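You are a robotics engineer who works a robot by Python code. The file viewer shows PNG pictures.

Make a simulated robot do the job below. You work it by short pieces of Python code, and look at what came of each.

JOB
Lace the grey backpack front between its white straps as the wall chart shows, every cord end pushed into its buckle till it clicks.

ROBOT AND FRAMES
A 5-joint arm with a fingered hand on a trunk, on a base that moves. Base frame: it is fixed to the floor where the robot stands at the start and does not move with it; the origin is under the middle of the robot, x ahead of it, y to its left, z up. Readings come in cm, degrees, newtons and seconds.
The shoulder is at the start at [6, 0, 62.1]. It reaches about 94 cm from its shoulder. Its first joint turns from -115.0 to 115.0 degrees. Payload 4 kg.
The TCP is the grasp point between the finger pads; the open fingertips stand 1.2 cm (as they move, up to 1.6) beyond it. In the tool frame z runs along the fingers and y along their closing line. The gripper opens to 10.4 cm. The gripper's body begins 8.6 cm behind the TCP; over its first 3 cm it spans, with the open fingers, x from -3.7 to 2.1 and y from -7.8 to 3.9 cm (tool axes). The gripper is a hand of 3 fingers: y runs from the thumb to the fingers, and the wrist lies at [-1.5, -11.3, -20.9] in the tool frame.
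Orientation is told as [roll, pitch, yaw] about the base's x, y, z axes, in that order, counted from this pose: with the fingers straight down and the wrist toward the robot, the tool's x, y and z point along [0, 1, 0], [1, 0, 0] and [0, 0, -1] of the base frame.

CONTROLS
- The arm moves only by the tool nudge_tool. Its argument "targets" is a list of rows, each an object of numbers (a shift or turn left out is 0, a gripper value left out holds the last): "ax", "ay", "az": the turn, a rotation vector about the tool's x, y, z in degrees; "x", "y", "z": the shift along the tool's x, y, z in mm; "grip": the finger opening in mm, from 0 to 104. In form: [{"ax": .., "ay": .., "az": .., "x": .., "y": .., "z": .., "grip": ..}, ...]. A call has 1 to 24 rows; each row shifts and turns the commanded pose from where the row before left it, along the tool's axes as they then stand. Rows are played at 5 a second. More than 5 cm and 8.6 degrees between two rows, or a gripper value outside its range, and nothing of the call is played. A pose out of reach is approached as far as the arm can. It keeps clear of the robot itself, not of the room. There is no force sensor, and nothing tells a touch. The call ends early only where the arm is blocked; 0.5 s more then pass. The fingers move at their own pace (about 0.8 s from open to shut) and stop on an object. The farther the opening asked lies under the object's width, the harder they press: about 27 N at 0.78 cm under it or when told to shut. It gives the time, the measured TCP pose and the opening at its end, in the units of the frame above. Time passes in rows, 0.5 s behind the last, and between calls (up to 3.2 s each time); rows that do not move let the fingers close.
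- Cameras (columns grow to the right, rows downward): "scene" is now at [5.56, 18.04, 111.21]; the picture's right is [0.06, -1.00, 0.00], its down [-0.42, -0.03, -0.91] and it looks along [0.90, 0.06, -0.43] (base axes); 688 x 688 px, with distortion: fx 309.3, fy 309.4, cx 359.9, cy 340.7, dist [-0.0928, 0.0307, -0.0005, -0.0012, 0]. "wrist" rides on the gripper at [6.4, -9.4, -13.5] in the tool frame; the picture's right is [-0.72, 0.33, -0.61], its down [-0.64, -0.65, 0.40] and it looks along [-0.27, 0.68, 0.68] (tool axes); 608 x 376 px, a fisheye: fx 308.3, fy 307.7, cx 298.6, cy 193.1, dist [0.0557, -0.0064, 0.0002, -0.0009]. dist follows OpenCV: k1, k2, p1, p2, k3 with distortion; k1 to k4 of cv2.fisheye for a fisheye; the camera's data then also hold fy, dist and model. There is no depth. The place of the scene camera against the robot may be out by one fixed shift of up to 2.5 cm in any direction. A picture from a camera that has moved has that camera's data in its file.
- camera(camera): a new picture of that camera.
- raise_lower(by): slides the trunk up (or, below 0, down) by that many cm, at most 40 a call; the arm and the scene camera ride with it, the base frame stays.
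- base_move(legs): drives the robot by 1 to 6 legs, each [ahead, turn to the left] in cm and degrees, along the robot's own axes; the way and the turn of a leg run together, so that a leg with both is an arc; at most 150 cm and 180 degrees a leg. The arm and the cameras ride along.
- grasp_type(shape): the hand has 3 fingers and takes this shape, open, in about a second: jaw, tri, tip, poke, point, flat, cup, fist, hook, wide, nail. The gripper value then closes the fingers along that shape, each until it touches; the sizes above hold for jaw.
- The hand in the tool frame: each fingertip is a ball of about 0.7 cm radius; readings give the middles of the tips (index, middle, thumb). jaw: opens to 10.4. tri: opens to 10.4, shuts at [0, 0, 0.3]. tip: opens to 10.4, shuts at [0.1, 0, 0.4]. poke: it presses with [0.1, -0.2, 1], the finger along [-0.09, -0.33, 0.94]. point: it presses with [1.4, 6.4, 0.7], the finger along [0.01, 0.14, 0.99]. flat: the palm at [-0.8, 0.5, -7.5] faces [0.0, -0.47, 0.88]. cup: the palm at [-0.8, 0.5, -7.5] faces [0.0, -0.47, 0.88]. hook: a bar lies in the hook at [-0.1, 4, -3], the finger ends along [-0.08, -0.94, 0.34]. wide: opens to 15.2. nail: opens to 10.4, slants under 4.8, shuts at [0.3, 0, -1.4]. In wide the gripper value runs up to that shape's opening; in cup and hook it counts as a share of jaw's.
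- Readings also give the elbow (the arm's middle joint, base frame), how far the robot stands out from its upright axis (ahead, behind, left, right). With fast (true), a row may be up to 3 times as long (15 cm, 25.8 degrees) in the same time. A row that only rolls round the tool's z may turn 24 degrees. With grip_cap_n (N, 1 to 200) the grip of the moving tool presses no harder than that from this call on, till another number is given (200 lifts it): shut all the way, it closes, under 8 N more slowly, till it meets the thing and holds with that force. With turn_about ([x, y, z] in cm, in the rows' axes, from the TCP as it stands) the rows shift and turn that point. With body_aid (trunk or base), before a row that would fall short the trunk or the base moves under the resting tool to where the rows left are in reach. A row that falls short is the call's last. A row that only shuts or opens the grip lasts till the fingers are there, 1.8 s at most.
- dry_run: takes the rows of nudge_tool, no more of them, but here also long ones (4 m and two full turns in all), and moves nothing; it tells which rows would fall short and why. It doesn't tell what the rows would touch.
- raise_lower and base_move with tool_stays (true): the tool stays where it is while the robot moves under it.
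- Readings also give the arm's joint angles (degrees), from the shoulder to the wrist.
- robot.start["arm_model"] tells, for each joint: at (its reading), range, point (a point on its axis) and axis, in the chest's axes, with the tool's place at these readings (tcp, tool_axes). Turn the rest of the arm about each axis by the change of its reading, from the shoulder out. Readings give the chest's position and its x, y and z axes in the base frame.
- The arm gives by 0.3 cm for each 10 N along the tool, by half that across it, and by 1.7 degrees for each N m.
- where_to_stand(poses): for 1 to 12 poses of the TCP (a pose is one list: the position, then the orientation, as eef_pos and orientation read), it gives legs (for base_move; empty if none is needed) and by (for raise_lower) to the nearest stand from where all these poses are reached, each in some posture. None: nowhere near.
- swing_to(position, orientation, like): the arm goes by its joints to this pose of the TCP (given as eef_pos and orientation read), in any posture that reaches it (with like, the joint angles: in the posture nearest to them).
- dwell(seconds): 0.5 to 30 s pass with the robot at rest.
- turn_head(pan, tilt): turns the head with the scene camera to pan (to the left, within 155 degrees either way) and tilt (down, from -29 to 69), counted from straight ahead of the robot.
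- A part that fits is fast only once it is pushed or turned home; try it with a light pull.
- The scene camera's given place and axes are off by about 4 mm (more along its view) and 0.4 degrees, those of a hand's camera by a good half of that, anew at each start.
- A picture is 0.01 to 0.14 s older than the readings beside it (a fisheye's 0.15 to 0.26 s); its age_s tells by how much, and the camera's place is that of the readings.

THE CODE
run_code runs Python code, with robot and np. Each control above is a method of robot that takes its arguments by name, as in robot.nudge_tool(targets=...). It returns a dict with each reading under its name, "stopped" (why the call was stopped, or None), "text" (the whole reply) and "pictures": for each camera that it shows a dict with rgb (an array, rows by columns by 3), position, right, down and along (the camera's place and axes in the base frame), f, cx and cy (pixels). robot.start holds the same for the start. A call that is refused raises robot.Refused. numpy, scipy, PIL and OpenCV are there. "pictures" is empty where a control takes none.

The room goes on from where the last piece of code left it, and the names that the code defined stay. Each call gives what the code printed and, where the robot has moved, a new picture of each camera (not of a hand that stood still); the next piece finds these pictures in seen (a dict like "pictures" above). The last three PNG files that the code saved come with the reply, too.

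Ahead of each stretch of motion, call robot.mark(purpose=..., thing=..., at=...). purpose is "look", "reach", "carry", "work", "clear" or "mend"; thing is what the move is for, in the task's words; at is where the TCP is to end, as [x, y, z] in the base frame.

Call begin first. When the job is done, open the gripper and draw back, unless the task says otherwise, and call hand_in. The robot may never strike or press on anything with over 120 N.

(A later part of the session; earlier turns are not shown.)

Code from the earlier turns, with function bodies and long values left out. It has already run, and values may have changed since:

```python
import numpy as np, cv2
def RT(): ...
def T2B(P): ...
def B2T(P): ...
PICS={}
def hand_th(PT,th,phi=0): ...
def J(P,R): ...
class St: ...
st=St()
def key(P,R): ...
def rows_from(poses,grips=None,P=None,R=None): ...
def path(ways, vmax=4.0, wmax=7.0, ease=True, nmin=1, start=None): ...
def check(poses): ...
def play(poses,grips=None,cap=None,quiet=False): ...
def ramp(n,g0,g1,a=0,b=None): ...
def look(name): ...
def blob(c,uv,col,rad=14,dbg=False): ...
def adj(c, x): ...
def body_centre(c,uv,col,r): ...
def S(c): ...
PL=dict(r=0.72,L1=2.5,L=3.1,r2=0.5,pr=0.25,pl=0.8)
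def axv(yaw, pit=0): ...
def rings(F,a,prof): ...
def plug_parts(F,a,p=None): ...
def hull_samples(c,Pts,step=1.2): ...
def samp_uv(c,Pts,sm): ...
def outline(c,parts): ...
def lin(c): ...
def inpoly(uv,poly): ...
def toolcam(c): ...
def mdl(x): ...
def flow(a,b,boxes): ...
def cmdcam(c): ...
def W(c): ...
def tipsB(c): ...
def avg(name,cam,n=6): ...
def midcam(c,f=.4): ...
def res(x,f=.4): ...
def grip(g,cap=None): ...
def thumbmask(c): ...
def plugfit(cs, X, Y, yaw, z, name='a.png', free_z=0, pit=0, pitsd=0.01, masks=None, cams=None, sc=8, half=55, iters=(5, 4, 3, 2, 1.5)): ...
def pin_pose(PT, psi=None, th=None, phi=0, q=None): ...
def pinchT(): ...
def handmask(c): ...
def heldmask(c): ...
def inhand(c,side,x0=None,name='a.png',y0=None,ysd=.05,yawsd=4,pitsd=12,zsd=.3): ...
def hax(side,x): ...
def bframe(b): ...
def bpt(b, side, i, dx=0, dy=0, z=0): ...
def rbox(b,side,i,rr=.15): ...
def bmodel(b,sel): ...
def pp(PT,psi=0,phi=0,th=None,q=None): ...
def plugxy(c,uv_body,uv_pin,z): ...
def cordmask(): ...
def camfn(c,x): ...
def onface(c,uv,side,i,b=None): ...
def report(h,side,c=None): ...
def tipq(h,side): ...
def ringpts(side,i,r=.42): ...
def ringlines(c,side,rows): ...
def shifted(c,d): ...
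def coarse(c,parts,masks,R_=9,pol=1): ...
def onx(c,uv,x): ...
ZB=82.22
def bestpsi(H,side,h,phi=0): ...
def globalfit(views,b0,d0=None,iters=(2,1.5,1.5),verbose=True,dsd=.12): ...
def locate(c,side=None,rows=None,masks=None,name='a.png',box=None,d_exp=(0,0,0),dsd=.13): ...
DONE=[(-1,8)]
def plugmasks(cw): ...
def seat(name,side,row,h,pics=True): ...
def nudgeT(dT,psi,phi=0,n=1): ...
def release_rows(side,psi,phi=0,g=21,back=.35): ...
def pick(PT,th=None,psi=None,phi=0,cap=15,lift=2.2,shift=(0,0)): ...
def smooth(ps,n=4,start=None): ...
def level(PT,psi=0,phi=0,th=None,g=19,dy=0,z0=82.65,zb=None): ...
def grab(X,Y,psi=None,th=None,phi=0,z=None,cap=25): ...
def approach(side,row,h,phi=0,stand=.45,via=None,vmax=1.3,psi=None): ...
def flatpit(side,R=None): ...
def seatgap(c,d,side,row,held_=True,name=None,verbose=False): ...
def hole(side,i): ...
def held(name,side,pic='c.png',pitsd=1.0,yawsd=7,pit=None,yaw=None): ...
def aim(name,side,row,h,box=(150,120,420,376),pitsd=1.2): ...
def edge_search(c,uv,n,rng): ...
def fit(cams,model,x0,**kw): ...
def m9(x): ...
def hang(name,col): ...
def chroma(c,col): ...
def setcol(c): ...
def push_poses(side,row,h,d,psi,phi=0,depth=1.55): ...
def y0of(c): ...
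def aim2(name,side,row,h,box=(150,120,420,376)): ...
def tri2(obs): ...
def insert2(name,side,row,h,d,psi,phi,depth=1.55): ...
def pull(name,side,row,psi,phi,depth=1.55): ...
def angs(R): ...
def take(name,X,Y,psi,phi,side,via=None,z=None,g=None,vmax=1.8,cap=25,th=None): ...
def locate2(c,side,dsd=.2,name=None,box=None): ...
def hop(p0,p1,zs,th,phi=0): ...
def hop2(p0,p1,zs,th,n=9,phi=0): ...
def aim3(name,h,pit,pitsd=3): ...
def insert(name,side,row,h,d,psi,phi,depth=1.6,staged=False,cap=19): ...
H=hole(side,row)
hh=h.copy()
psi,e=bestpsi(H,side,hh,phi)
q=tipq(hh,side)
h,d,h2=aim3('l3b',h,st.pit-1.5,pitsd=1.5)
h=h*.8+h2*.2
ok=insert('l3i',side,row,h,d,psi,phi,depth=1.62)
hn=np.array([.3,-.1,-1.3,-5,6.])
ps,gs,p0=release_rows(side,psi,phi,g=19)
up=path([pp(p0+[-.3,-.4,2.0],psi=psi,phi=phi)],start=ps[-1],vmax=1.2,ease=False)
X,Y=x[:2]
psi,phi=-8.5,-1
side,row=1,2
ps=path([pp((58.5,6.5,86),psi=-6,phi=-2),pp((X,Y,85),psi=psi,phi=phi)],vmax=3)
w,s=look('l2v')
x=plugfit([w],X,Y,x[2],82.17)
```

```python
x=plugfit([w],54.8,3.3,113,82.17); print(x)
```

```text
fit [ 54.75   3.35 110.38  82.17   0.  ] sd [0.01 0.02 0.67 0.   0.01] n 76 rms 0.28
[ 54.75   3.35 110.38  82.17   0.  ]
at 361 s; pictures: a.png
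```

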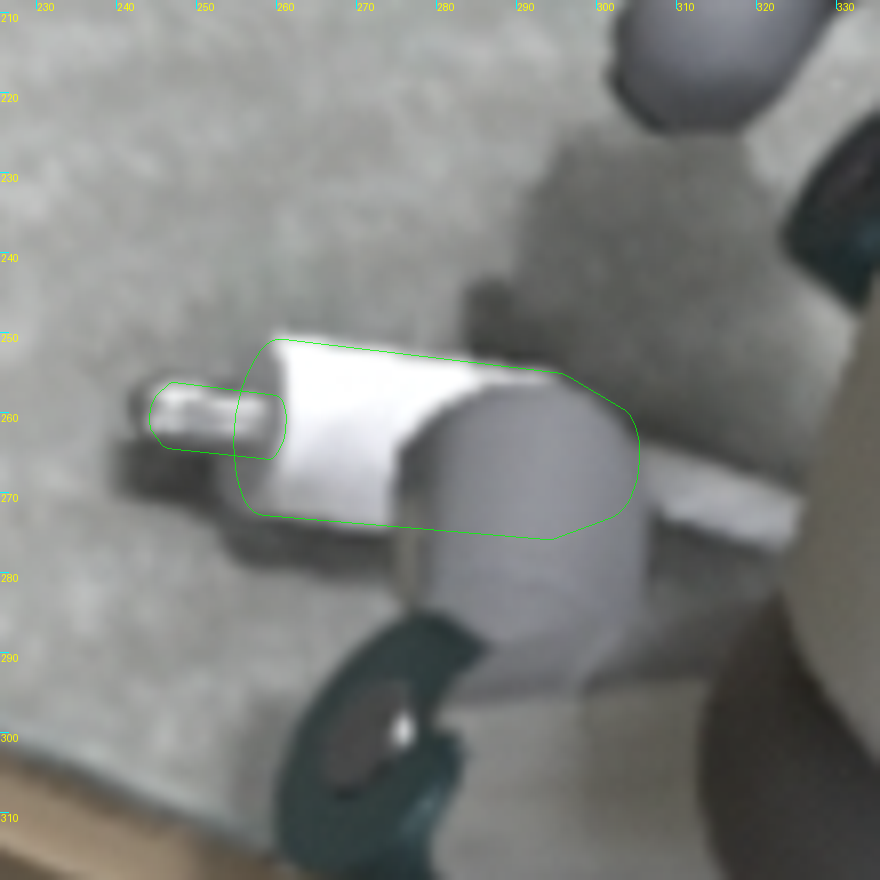

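```python
psi=-6.5
ps=path([pp((54.78,3.33,ZB-.05),psi=psi,phi=phi)],vmax=1.5)
play(ps+[ps[-1]]*4,[None]*len(ps)+[0]*4,cap=15)
h=held('l2h',side); print(h,st.pit)
phi=-4; H=hole(side,row); hh=h.copy(); hh[3]=-6; hh[4]=st.pit-1
robot.mark(purpose='carry',thing='white cord, end for buckle L2',at=T2B(H+[0,-2.8,-1.3]).tolist())
psi,e=bestpsi(H,side,hh,phi); q=tipq(hh,side); print(psi,e)
play(path([pp(H+[-3.6,-5.5,-.1],psi=-5,phi=-2,q=q),pp(H+[-1.2,-1.9,.3],psi=psi,phi=phi,q=q),pp(H+[-.1,-.9,.25],psi=psi,phi=phi,q=q),pp(H+[-.1,-.45,.15],psi=psi,phi=phi,q=q)],vmax=1.5,wmax=5))
h,d,h2=aim3('l2b',hh,st.pit-1.5,pitsd=1.5)
```

```text
t 363.1 stop None cmdT [54.91  3.17 80.78] errT [ 0.21 -0.01  0.14] errR [ 0.19  0.08 -0.2 ] gap 1.02 tips [[0.35, 0.97, -1.47], [-0.9, -0.41, -4.83], [0.35, -1.35, -1.65]] chz 95.98
fit [ 0.16 -0.1  -1.32 -3.74  4.91] sd [0.03 0.05 0.06 0.98 0.97] n 121 rms 0.43
centre [54.79  3.23 82.11] yaw 87.2 pitch -0.2 tip [54.9   5.63 82.1 ]
[ 0.16 -0.1  -1.32 -3.74  4.91] 4.8155598104747614
-2.683377218497644 5.321130939208992
t 364.9 stop None cmdT [59.04  9.27 81.74] errT [ 0.13 -0.28  0.07] errR [ 0.09  0.1  -0.31] gap 0.64 tips [[0.35, 0.88, -1.36], [-0.89, -0.19, -5.92], [0.28, -1.29, -1.51]] chz 95.99
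fit [ 0.37 -0.14 -1.29 -9.65  3.56] sd [0.03 0.04 0.06 1.04 1.29] n 120 rms 0.42
fit [  0.35   0.01  -1.09 -17.38  -5.74] sd [0.06 0.09 0.12 0.86 1.33] n 110 rms 0.34
offset [ 0.02 -0.12 -0.09] sd [0.03 0.01 0.06] n 199 rms 0.23
tip-hole [-0.2  -0.62 -0.02] yaw err 7.2 pitch 3.6 [-5.   7.5]
tip-hole [-0.37 -0.74  0.14] yaw err 15.6 pitch 12.0 [-5.7 19.6]
at 365 s; pictures: scene, wrist, c.png, b.png
```

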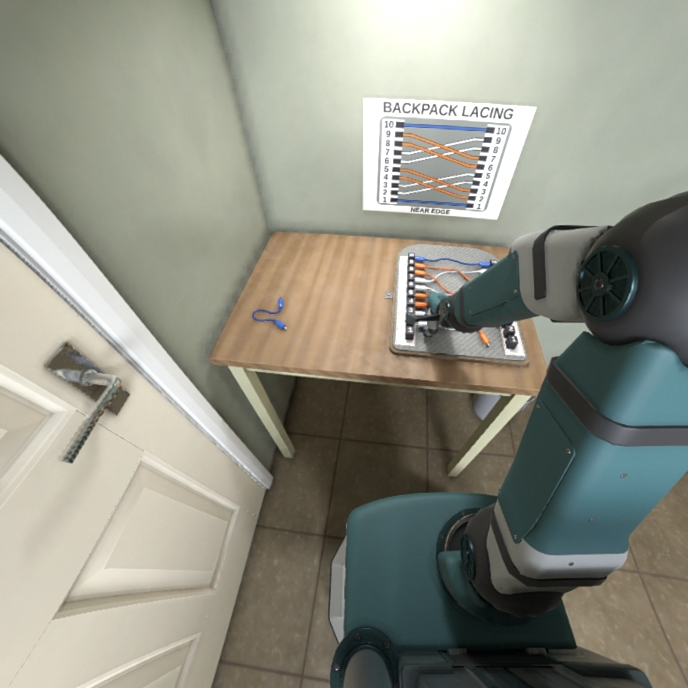

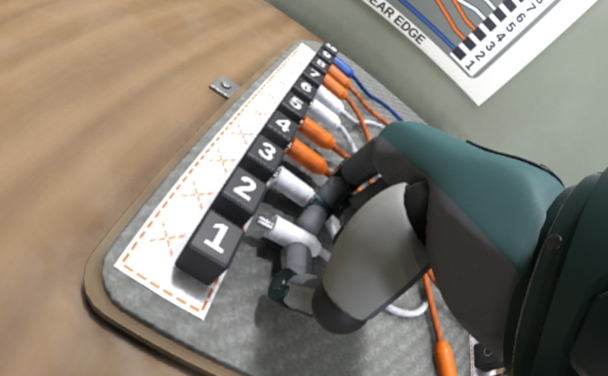

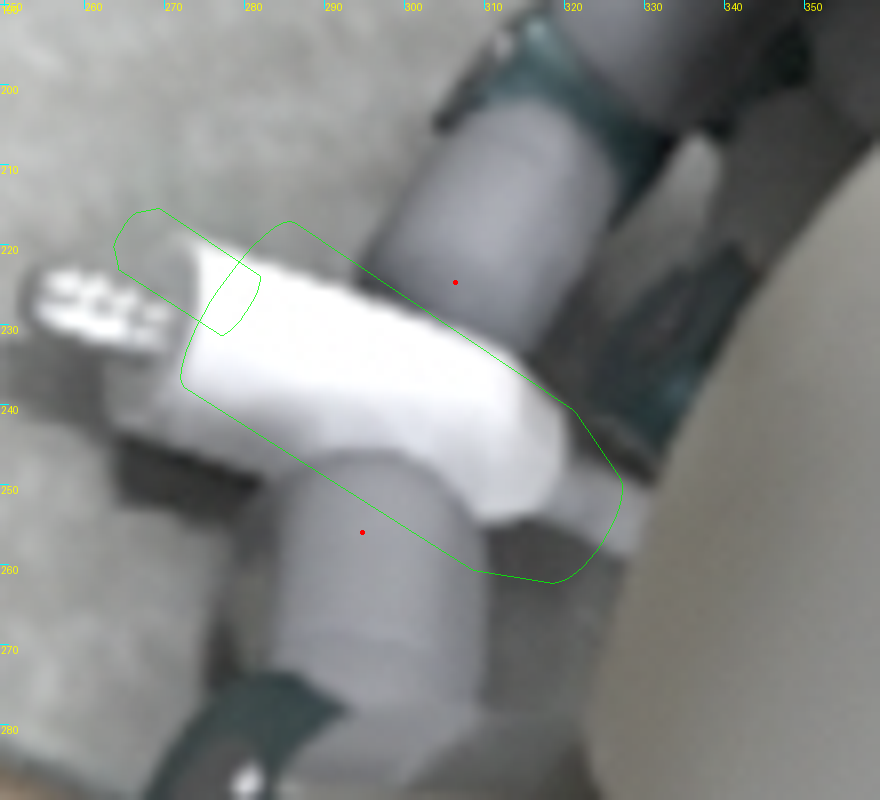

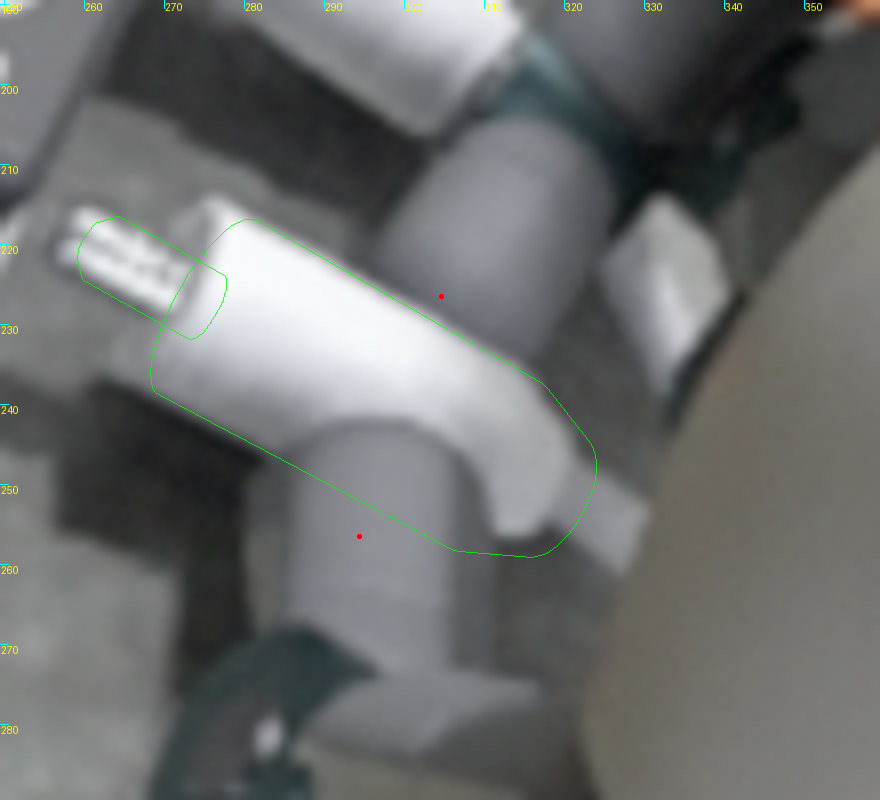

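```python
h,d,h2=aim3('l2c',np.array([.63,-.14,-1.32,-8,3.5]),st.pit-1.5,pitsd=1.5)
```

```text
fit [  0.62  -0.17  -1.27 -11.16   3.82] sd [0.03 0.04 0.05 0.85 1.1 ] n 121 rms 0.33
fit [  0.52  -0.11  -1.21 -13.81  -0.39] sd [0.05 0.09 0.11 1.08 1.68] n 116 rms 0.27
offset [ 0.02 -0.12 -0.08] sd [0.03 0.01 0.06] n 199 rms 0.23
tip-hole [-0.27 -0.37 -0.03] yaw err 8.7 pitch 3.2 [-6.3  7.9]
tip-hole [-0.34 -0.51  0.07] yaw err 11.7 pitch 7.1 [-6. 13.]
at 365 s; pictures: b.png
```

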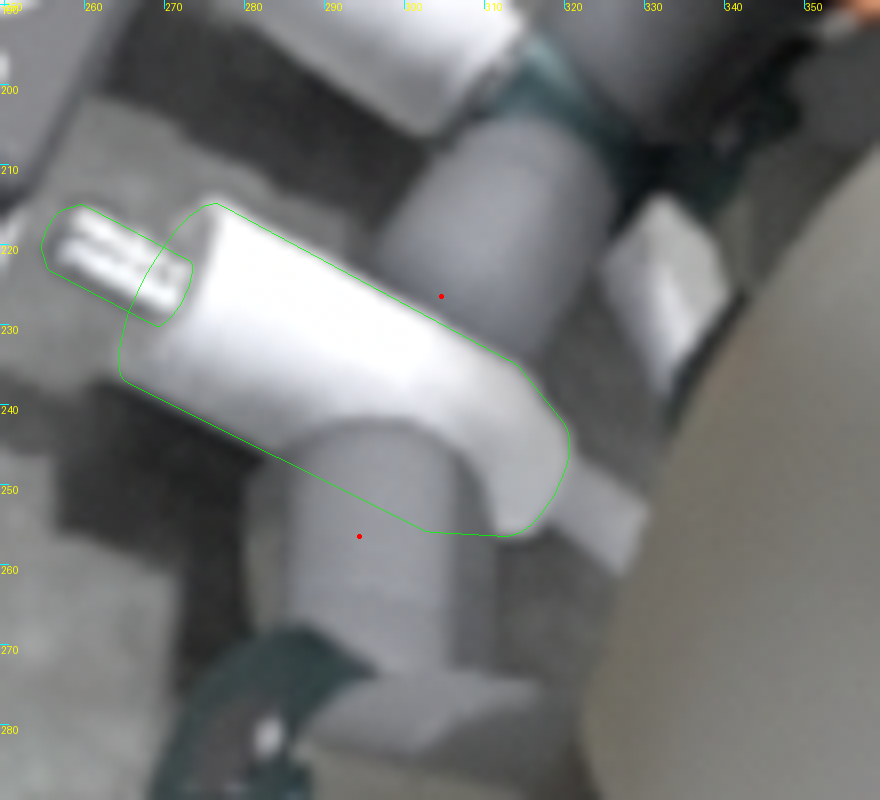

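```python
h=h*.7+h2*.3; psi=-6
ps=push_poses(side,row,h,d,psi,phi)[:1]; play(ps+ps,cap=18)
h,d,h2=aim3('l2d',h,st.pit-1.5,pitsd=1.5)
```

```text
t 365.8 stop None cmdT [59.24  8.96 81.62] errT [ 0.12 -0.    0.04] errR [-0.07 -0.29 -0.  ] gap 0.51 tips [[0.49, 0.8, -1.38], [-0.89, -0.19, -5.92], [0.13, -1.27, -1.53]] chz 95.98
fit [  0.59  -0.23  -1.2  -18.67   4.32] sd [0.02 0.04 0.05 0.73 1.05] n 118 rms 0.34
fit [  0.68  -0.38  -1.38 -19.69   2.29] sd [0.04 0.07 0.09 0.94 1.61] n 118 rms 0.26
offset [-0.01  0.03 -0.04] sd [0.03 0.01 0.06] n 211 rms 0.18
tip-hole [-0.32 -0.37 -0.12] yaw err 13.0 pitch 4.1 [-11.3  11.8]
tip-hole [-0.52 -0.32  0.14] yaw err 14.2 pitch 6.0 [-11.1  14. ]
at 366 s; pictures: scene, wrist, b.png
```

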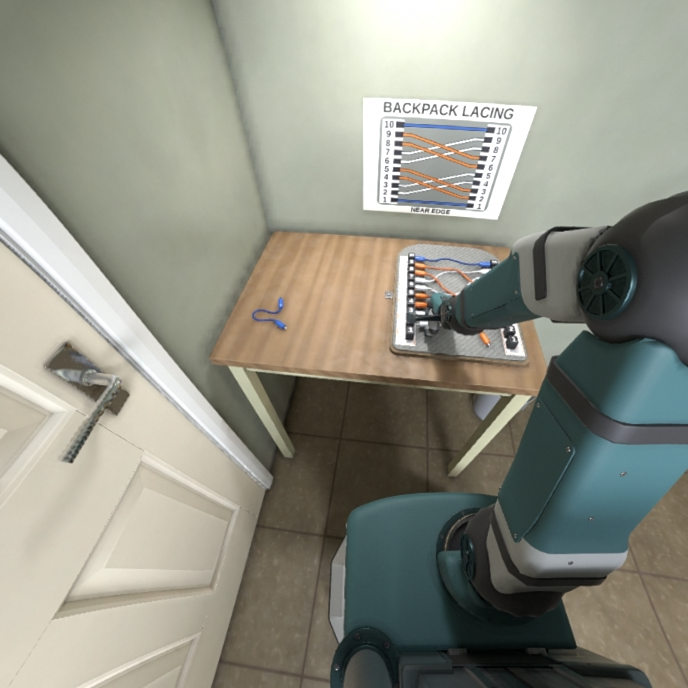

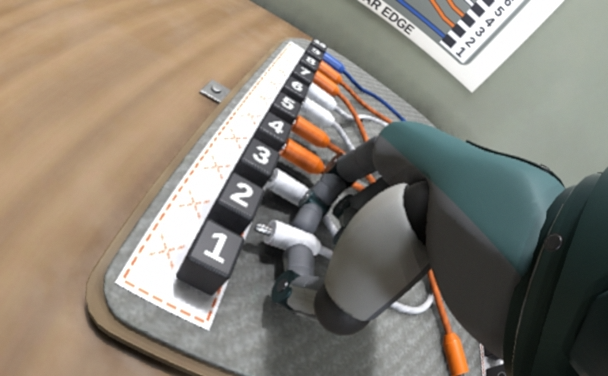

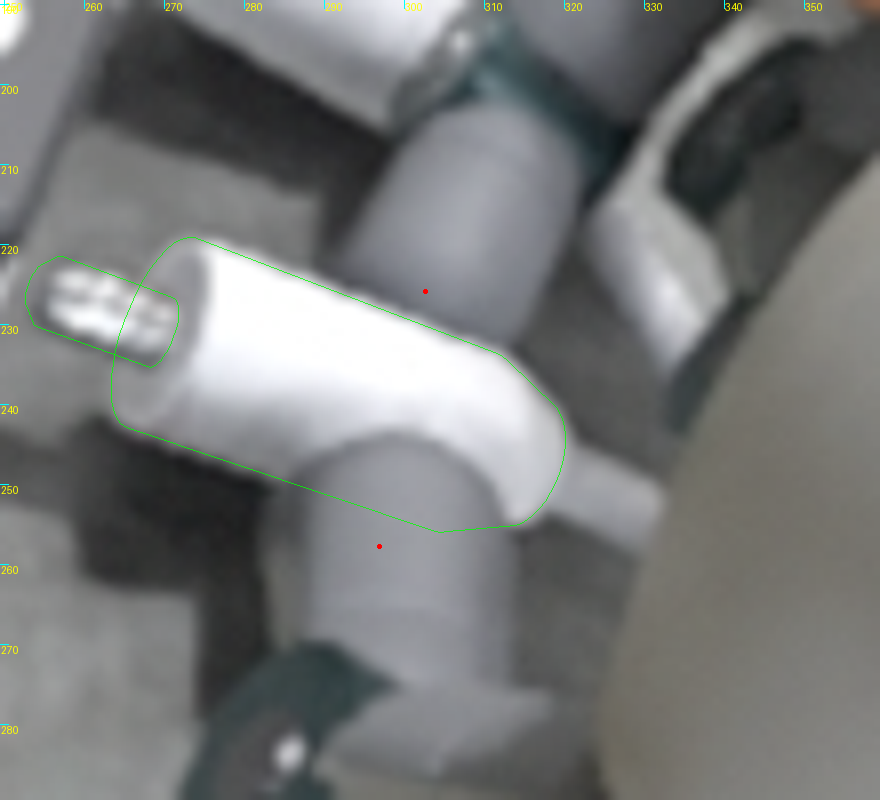

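```python
robot.mark(purpose='mend',thing='white cord end for buckle L2',at=T2B([57.8,7.2,80.9]).tolist())
psi,phi=-14,-1
ps=path([pp((58.4,7.9,83.1),psi=-10,phi=-3),pp((57.8,7.2,82.6),psi=psi,phi=phi)],vmax=1.1,ease=False)
e=[pp((57.8,7.3,ZB+.12),psi=-13,phi=phi),pp((57.8,7.4,ZB+.04),psi=-9,phi=phi),pp((57.8,7.4,ZB+.02),psi=-5,phi=phi)]
play(ps+e,[None]*len(ps)+[20,20,20],cap=18)
w,s=look('l2l'); x=plugfit([w],57.75,7.55,92,82.17,iters=(7,5,4,3,2,1.5)); print(x,angs(st.R))
```

```text
t 367.4 stop None cmdT [57.94  7.31 80.84] errT [ 0.31 -0.07  0.09] errR [ 0.11 -0.11 -0.2 ] gap 2.22 tips [[0.31, 1.8, -1.32], [-0.87, -0.4, -4.71], [0.26, -1.76, -1.67]] chz 95.99
fit [57.76  7.71 94.85 82.17  0.  ] sd [0.01 0.01 0.55 0.   0.01] n 124 rms 0.45
[57.76  7.71 94.85 82.17  0.  ] (np.float64(7.474597102155234), np.float64(1.0), np.float64(-4.868785086474233))
at 367 s; pictures: scene, wrist, a.png
```

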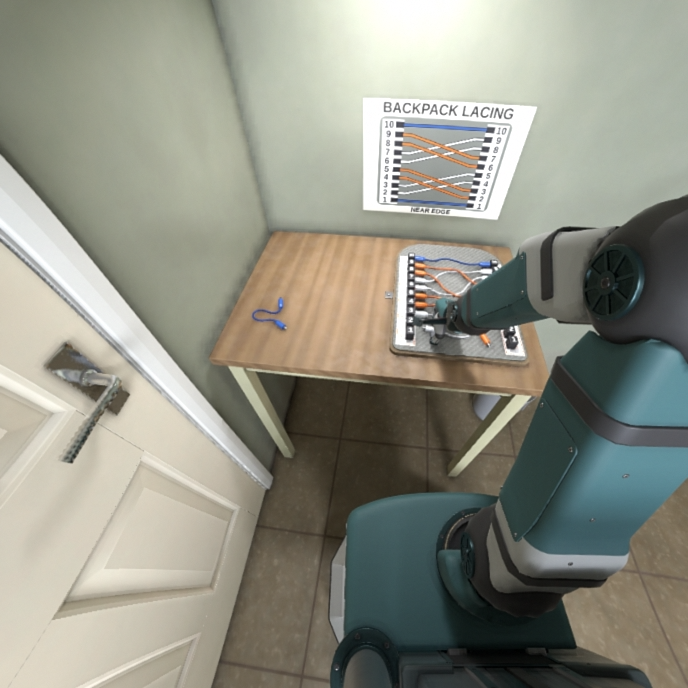

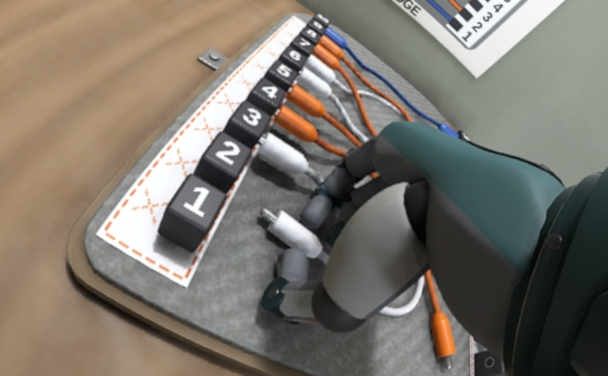

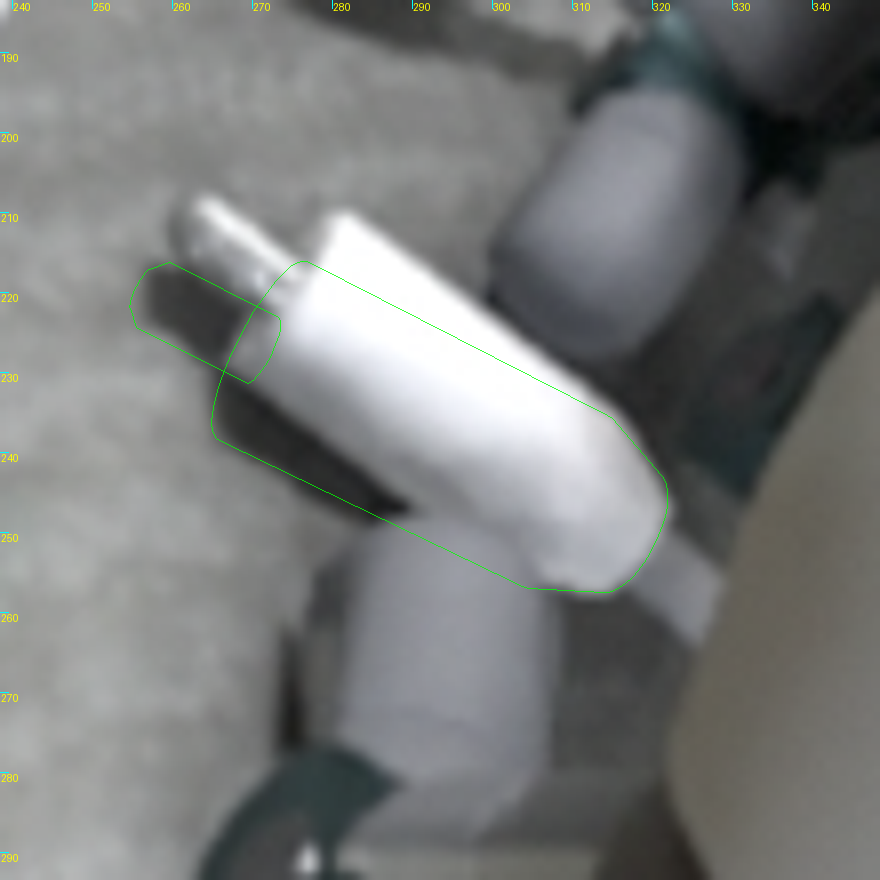

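```python
x=plugfit([w],58.0,7.68,83,82.17); print(x)
assert abs(x[0]-58)<.25 and abs(x[1]-7.68)<.25 and abs(x[2]-83)<6
psi=-4.5
h=take('l2h2',x[0]-.05,x[1]-.03,psi,phi,side,z=ZB-.06,vmax=1.5,cap=17)
phi=-4; hh=h.copy(); hh[3]=np.clip(h[3],-6,0); hh[4]-=1.5
robot.mark(purpose='carry',thing='white cord, end for buckle L2',at=T2B(H+[0,-2.8,-1.3]).tolist())
psi,e=bestpsi(H,side,hh,phi); q=tipq(hh,side); print(psi,e)
play(path([pp(H+[-.7,-1.7,.1],psi=psi,phi=-2.5,q=q),pp(H+[-.15,-.9,.25],psi=psi,phi=phi,q=q),pp(H+[-.1,-.5,.2],psi=psi,phi=phi,q=q)],vmax=1.2,wmax=5))
h,d,h2=aim3('l2g',h,st.pit-1.5,pitsd=1.5)
```

```text
fit [57.99  7.7  82.98 82.17  0.  ] sd [0.01 0.01 0.51 0.   0.01] n 117 rms 0.36
[57.99  7.7  82.98 82.17  0.  ]
t 368.8 stop None cmdT [58.07  7.57 80.76] errT [ 0.2  -0.09  0.02] errR [ 0.04 -0.3  -0.3 ] gap 0.99 tips [[0.38, 1.16, -1.51], [-0.91, -0.34, -5.82], [0.21, -1.03, -1.72]] chz 95.99
fit [  0.49  -0.11  -1.4  -12.73   7.13] sd [0.03 0.04 0.05 0.74 0.89] n 120 rms 0.42
centre [57.96  7.89 82.2 ] yaw 98.1 pitch -0.2 tip [57.62 10.27 82.2 ]
[  0.49  -0.11  -1.4  -12.73   7.13] 7.338019371461471
-3.6761733394415232 3.6001595438360834
t 370.1 stop None cmdT [58.99  8.91 81.72] errT [ 0.1  -0.28  0.08] errR [ 0.03 -0.2  -0.22] gap 0.74 tips [[0.4, 1.0, -1.38], [-0.95, -0.24, -5.92], [0.19, -1.26, -1.55]] chz 95.99
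fit [ 0.55 -0.08 -1.29 -4.13  5.03] sd [0.02 0.04 0.04 0.94 1.16] n 123 rms 0.25
fit [ 0.55 -0.09 -1.3  -4.71  4.22] sd [0.03 0.06 0.08 1.52 2.05] n 123 rms 0.24
offset [ 0.02  0.13 -0.05] sd [0.03 0.01 0.06] n 201 rms 0.19
tip-hole [ 0.09 -0.54  0.01] yaw err 0.7 pitch 3.0 [-2.2  3. ]
tip-hole [ 0.05 -0.54  0.05] yaw err 1.3 pitch 3.8 [-2.2  3.9]
at 370 s; pictures: scene, wrist, a.png, c.png, b.png
```

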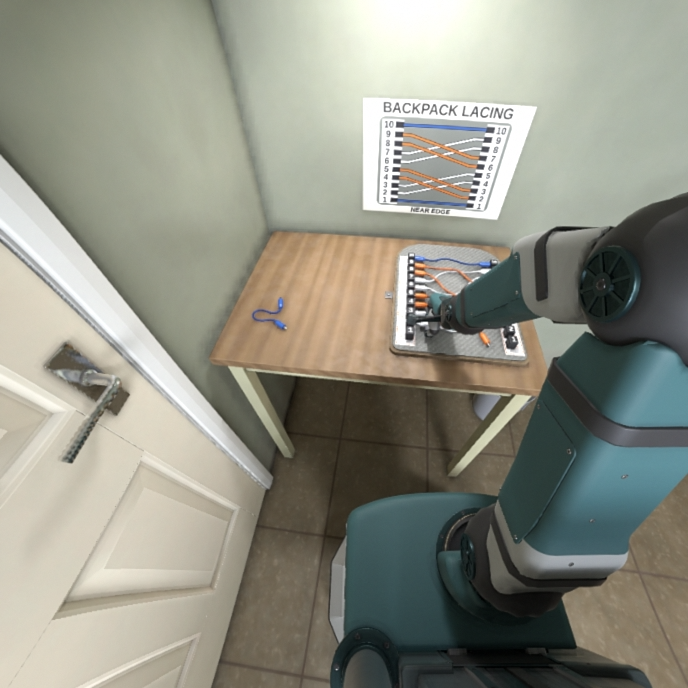

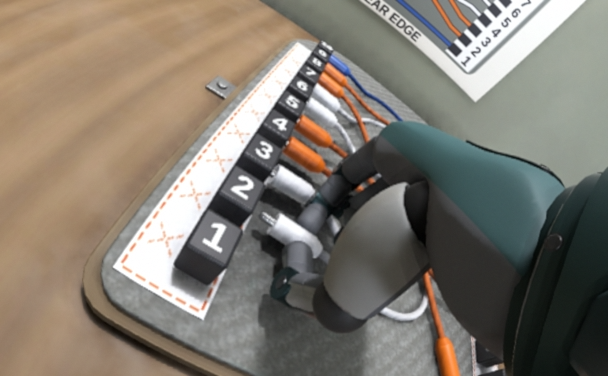

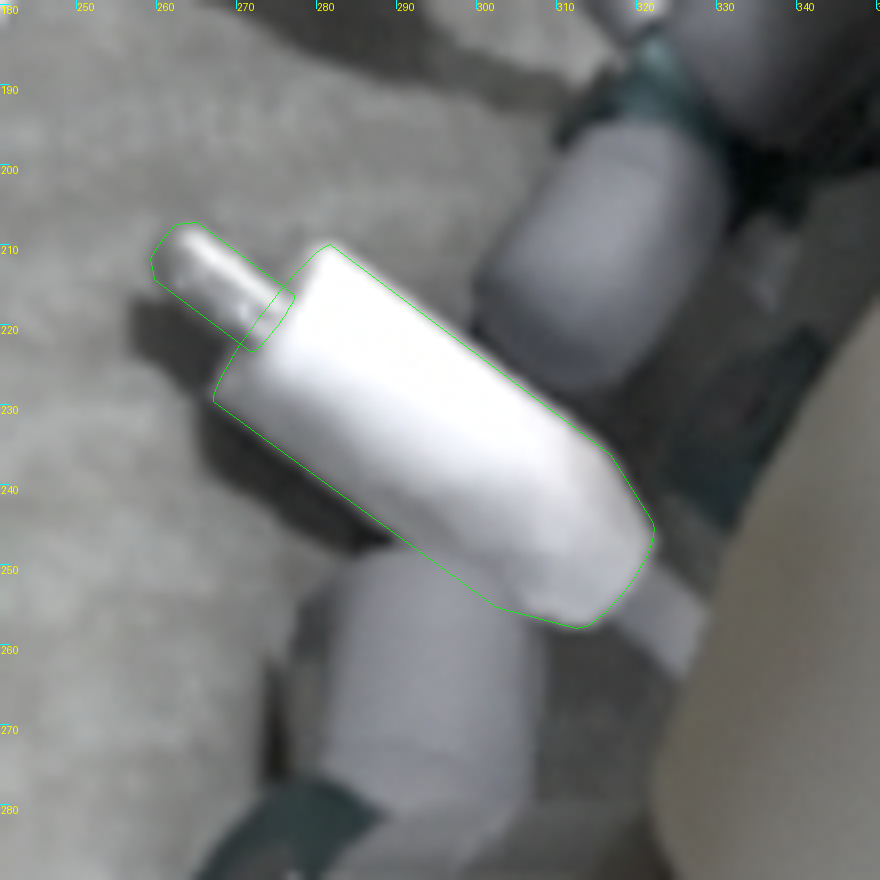

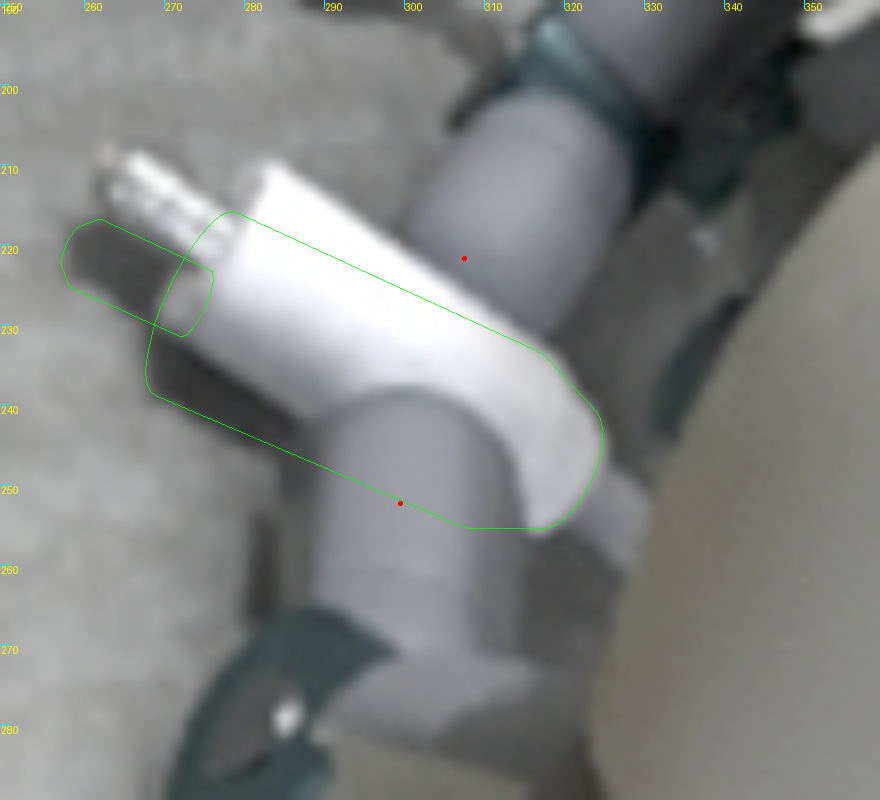

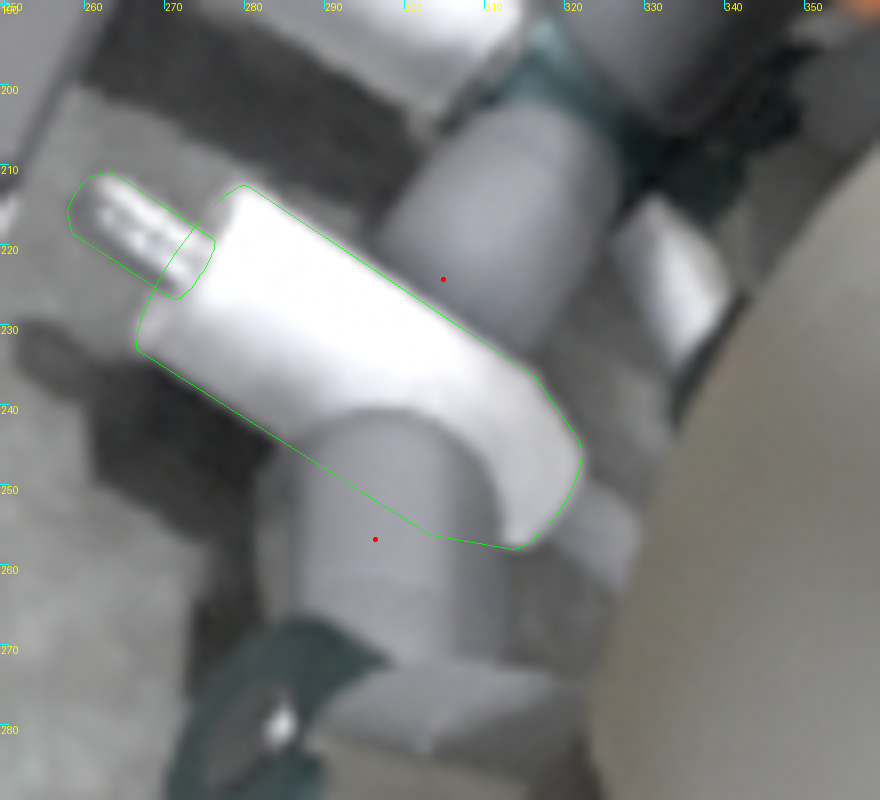

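```python
h=(h+h2)/2
robot.mark(purpose='work',thing='white cord end into buckle L2',at=T2B(H+[0,-1.7,-1.3]).tolist())
ok=insert('l2i',side,row,h,d,psi,phi,depth=1.62,cap=17); print(ok)
```

```text
t 371.9 stop None cmdT [58.89 11.01 81.74] errT [-0.   -0.44  0.17] errR [ 0.12 -0.21 -0.31] gap 0.65 tips [[0.3, 0.81, -1.42], [-0.95, -0.24, -5.92], [0.0, -1.07, -1.63]] chz 95.97
offset [ 0.07 -0.12 -0.16] sd [0.03 0.01 0.06] n 252 rms 0.29
pushed: gap [ 0.14 -0.1  -0.09] d [ 0.07 -0.51 -0.24]
t 372.9 stop None cmdT [58.89  9.86 81.74] errT [ 0.17 -0.07  0.05] errR [ 0.22 -0.11 -0.31] gap 0.66 tips [[0.45, 0.86, -1.36], [-0.95, -0.24, -5.92], [0.1, -1.3, -1.53]] chz 96.09
offset [ 0.07  0.07 -0.2 ] sd [0.03 0.01 0.05] n 237 rms 0.24
pulled: gap [ 0.02 -0.13 -0.1 ] hand held back by 0.07
True
at 373 s; pictures: scene, wrist, a.png, b.png
```

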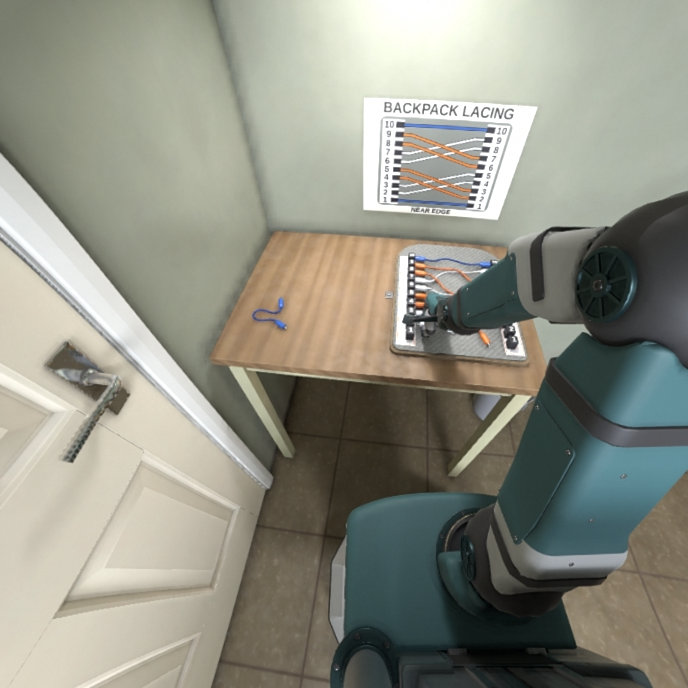

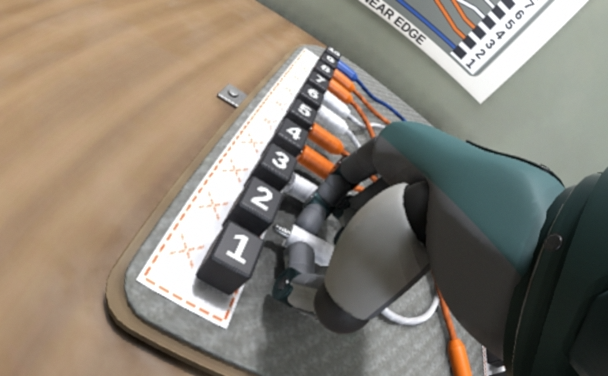

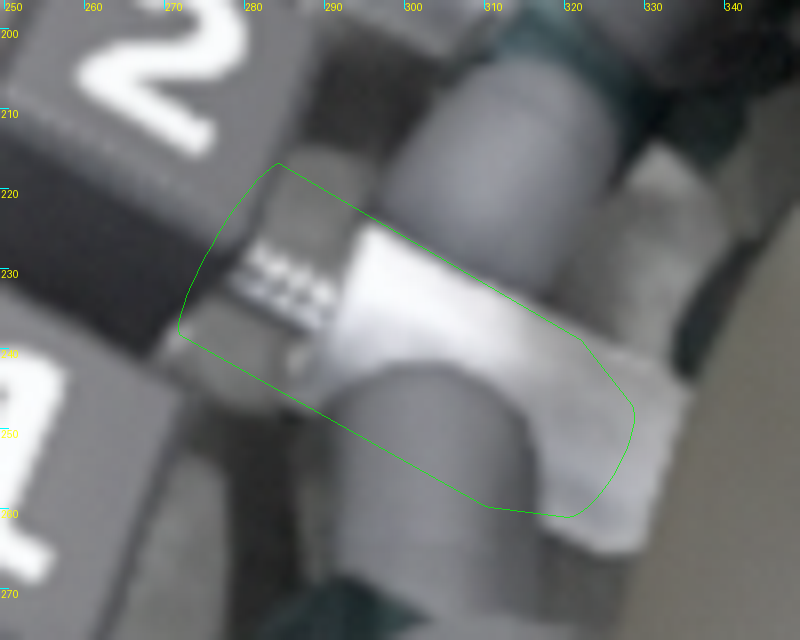

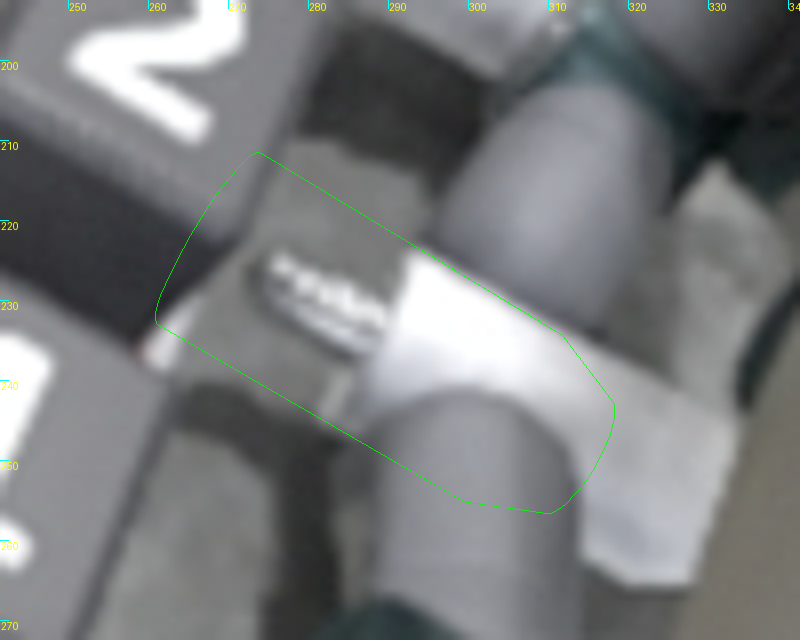

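```python
for nm,ini,pic in (('wl2ia',[-.65,-.05,-1.3,-3,8],'a.png'),('wl2ib',[-.5,-.1,-1.3,-3,8],'b.png')):
    w=PICS[nm]; dd=locate2(w,side,name='c.png' if nm=='wl2ia' else None,box=(120,100,380,330))
    for ysd,ps_ in ((.05,3),(.3,10)):
        hh=inhand(w,side,ini,name=pic if ysd<.1 else None,pitsd=ps_,yawsd=8,zsd=1,y0=y0of(w),ysd=ysd)
        a=B2T(w['Rc']@hax(side,hh)); print(nm,'tip-hole',B2T(w['Pc']+w['Rc']@tipq(hh,side))+dd-hole(side,row),'yaw err %.1f pitch %.1f'%(np.degrees(np.arcsin(-a[0]*side)),np.degrees(np.arcsin(a[2]))))
```

```text
offset [ 0.07 -0.12 -0.16] sd [0.03 0.01 0.06] n 252 rms 0.29
fit [-0.58 -0.09 -1.67 -9.87  8.98] sd [0.03 0.05 0.06 1.45 2.2 ] n 83 rms 0.29
wl2ia tip-hole [-0.33 -0.07 -0.01] yaw err 6.1 pitch 0.6
fit [-0.61 -0.08 -1.68 -6.44 14.27] sd [0.07 0.12 0.15 2.62 3.92] n 87 rms 0.29
wl2ia tip-hole [-0.17 -0.1  -0.21] yaw err 2.3 pitch -4.4
offset [-0.    0.13 -0.13] sd [0.03 0.01 0.05] n 238 rms 0.22
fit [-0.43 -0.15 -1.58 -7.33  8.55] sd [0.03 0.04 0.06 1.43 2.1 ] n 93 rms 0.26
wl2ib tip-hole [-0.27 -0.42 -0.05] yaw err 3.6 pitch 0.1
fit [-0.43 -0.14 -1.56 -5.49 11.3 ] sd [0.05 0.09 0.11 2.02 2.91] n 95 rms 0.25
wl2ib tip-hole [-0.17 -0.42 -0.18] yaw err 1.6 pitch -2.4
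at 373 s; pictures: c.png, a.png, b.png
```

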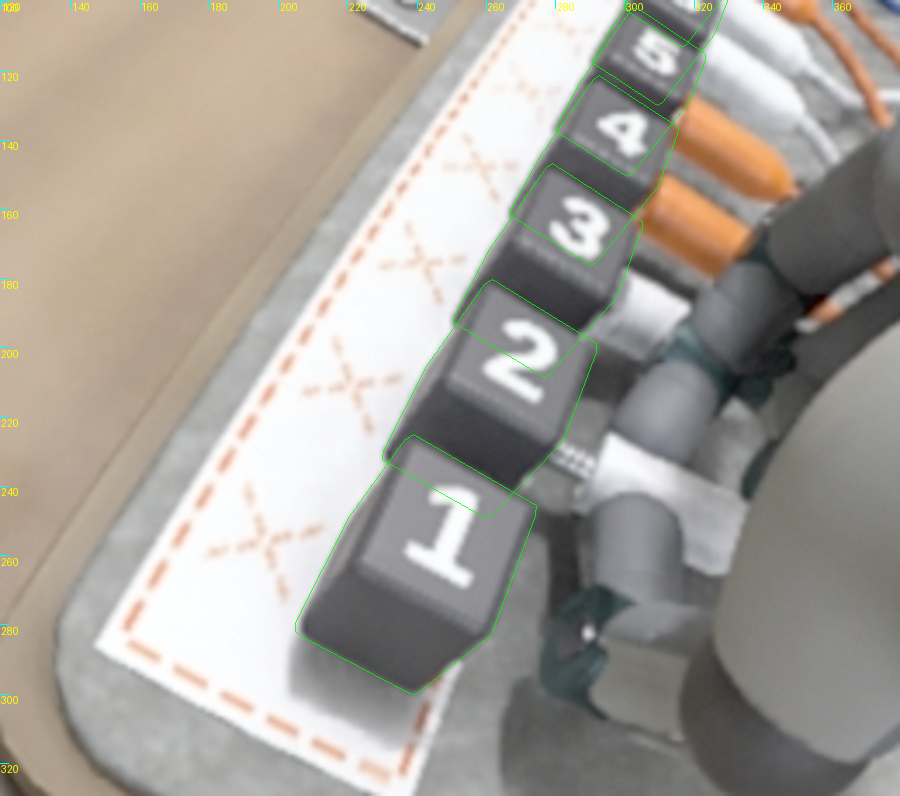

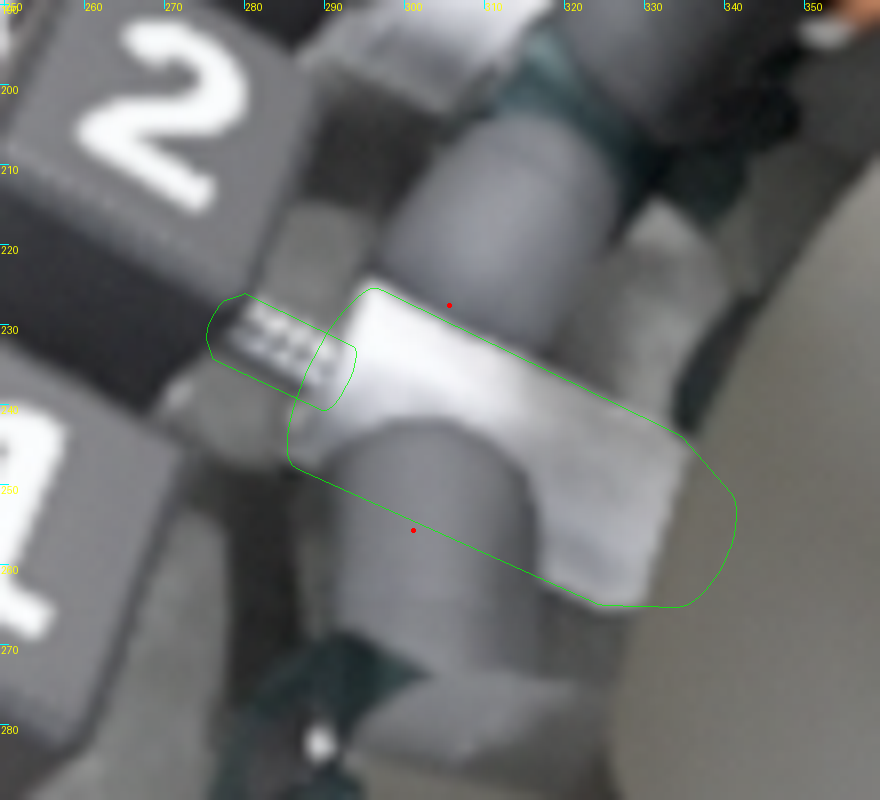

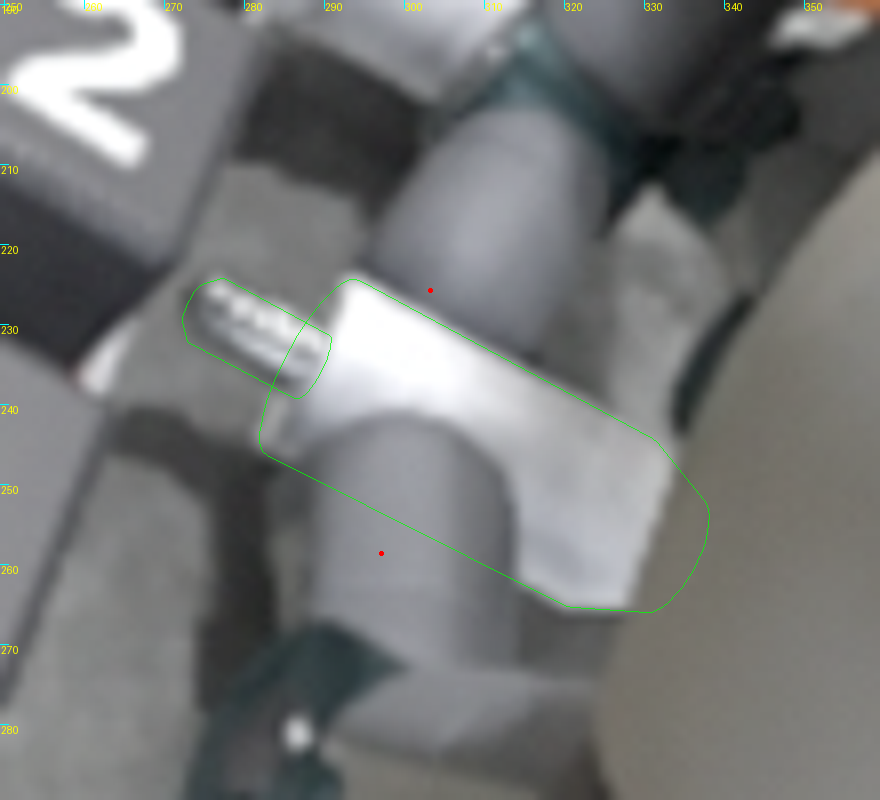

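```python
robot.mark(purpose='mend',thing='white cord end for buckle L2',at=T2B([57.7,7.0,80.9]).tolist())
psi,phi=-4.5,-1
ps=path([pp((58.4,8.8,83.1),psi=-4,phi=-4),pp((57.7,7.7,82.7),psi=psi,phi=-2)],vmax=1.1,ease=False)
e=[pp((57.7,7.7,ZB+.15),psi=psi,phi=phi),pp((57.7,7.6,ZB+.08),psi=psi,phi=phi),pp((57.7,7.1,ZB+.04),psi=psi,phi=phi)]
play(ps+e,[None]*len(ps)+[20,20,20],cap=18)
w,s=look('l2l2')
def plugfit_ms(w,X,Y,yaw,z=82.17,dxy=.35,dyaw=10,name='a.png'):
    # several starts; keep the outline with the best colour contrast
    best=None; c=W(w); im=w['rgb'].astype(float); f={'w':im.min(2),'o':im[...,0]-im[...,2],'b':im[...,2]-im[...,0]}[COLN[0]]
    import io,contextlib
    for a in (-dxy,0,dxy):
        for b in (-dxy,0,dxy):
            for g in (-dyaw,dyaw):
                with contextlib.redirect_stdout(io.StringIO()):
                    try: x=plugfit([w],X+a,Y+b,yaw+g,z,name=None)
                    except Exception: continue
                o=outline(c,plug_parts(T2B([x[0],x[1],x[3]])+axv(x[2],x[4])*PL['L']/2,axv(x[2],x[4]))[:1])[0]
                m=np.zeros(f.shape,np.uint8); cv2.fillPoly(m,[np.round(np.array(o)*8).astype(np.int32)],1,shift=3)
                ring=cv2.dilate(m,np.ones((7,7),np.uint8))-cv2.dilate(m,np.ones((3,3),np.uint8)); sc=f[m>0].mean()-f[ring>0].mean()
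                if best is None or sc>best[0]: best=(sc,x)
    x=best[1]; return plugfit([w],x[0],x[1],x[2],z,name=name,iters=(2,1.5))
COLN=['w']
x=plugfit_ms(w,57.7,7.0,90); print(x,angs(st.R))
```

```text
t 374.6 stop None cmdT [57.84  6.99 80.86] errT [ 0.26 -0.05  0.13] errR [-0.04 -0.1  -0.3 ] gap 2.4 tips [[0.2, 1.8, -1.37], [-0.93, -0.39, -4.85], [0.36, -1.94, -1.63]] chz 96.09
fit [57.9   6.82 86.78 82.17 -0.  ] sd [0.01 0.01 0.45 0.   0.01] n 111 rms 0.35
[57.9   6.82 86.78 82.17 -0.  ] (np.float64(6.829692990105903), np.float64(0.9999999999999997), np.float64(-4.380219327654956))
at 375 s; pictures: scene, wrist, a.png
```

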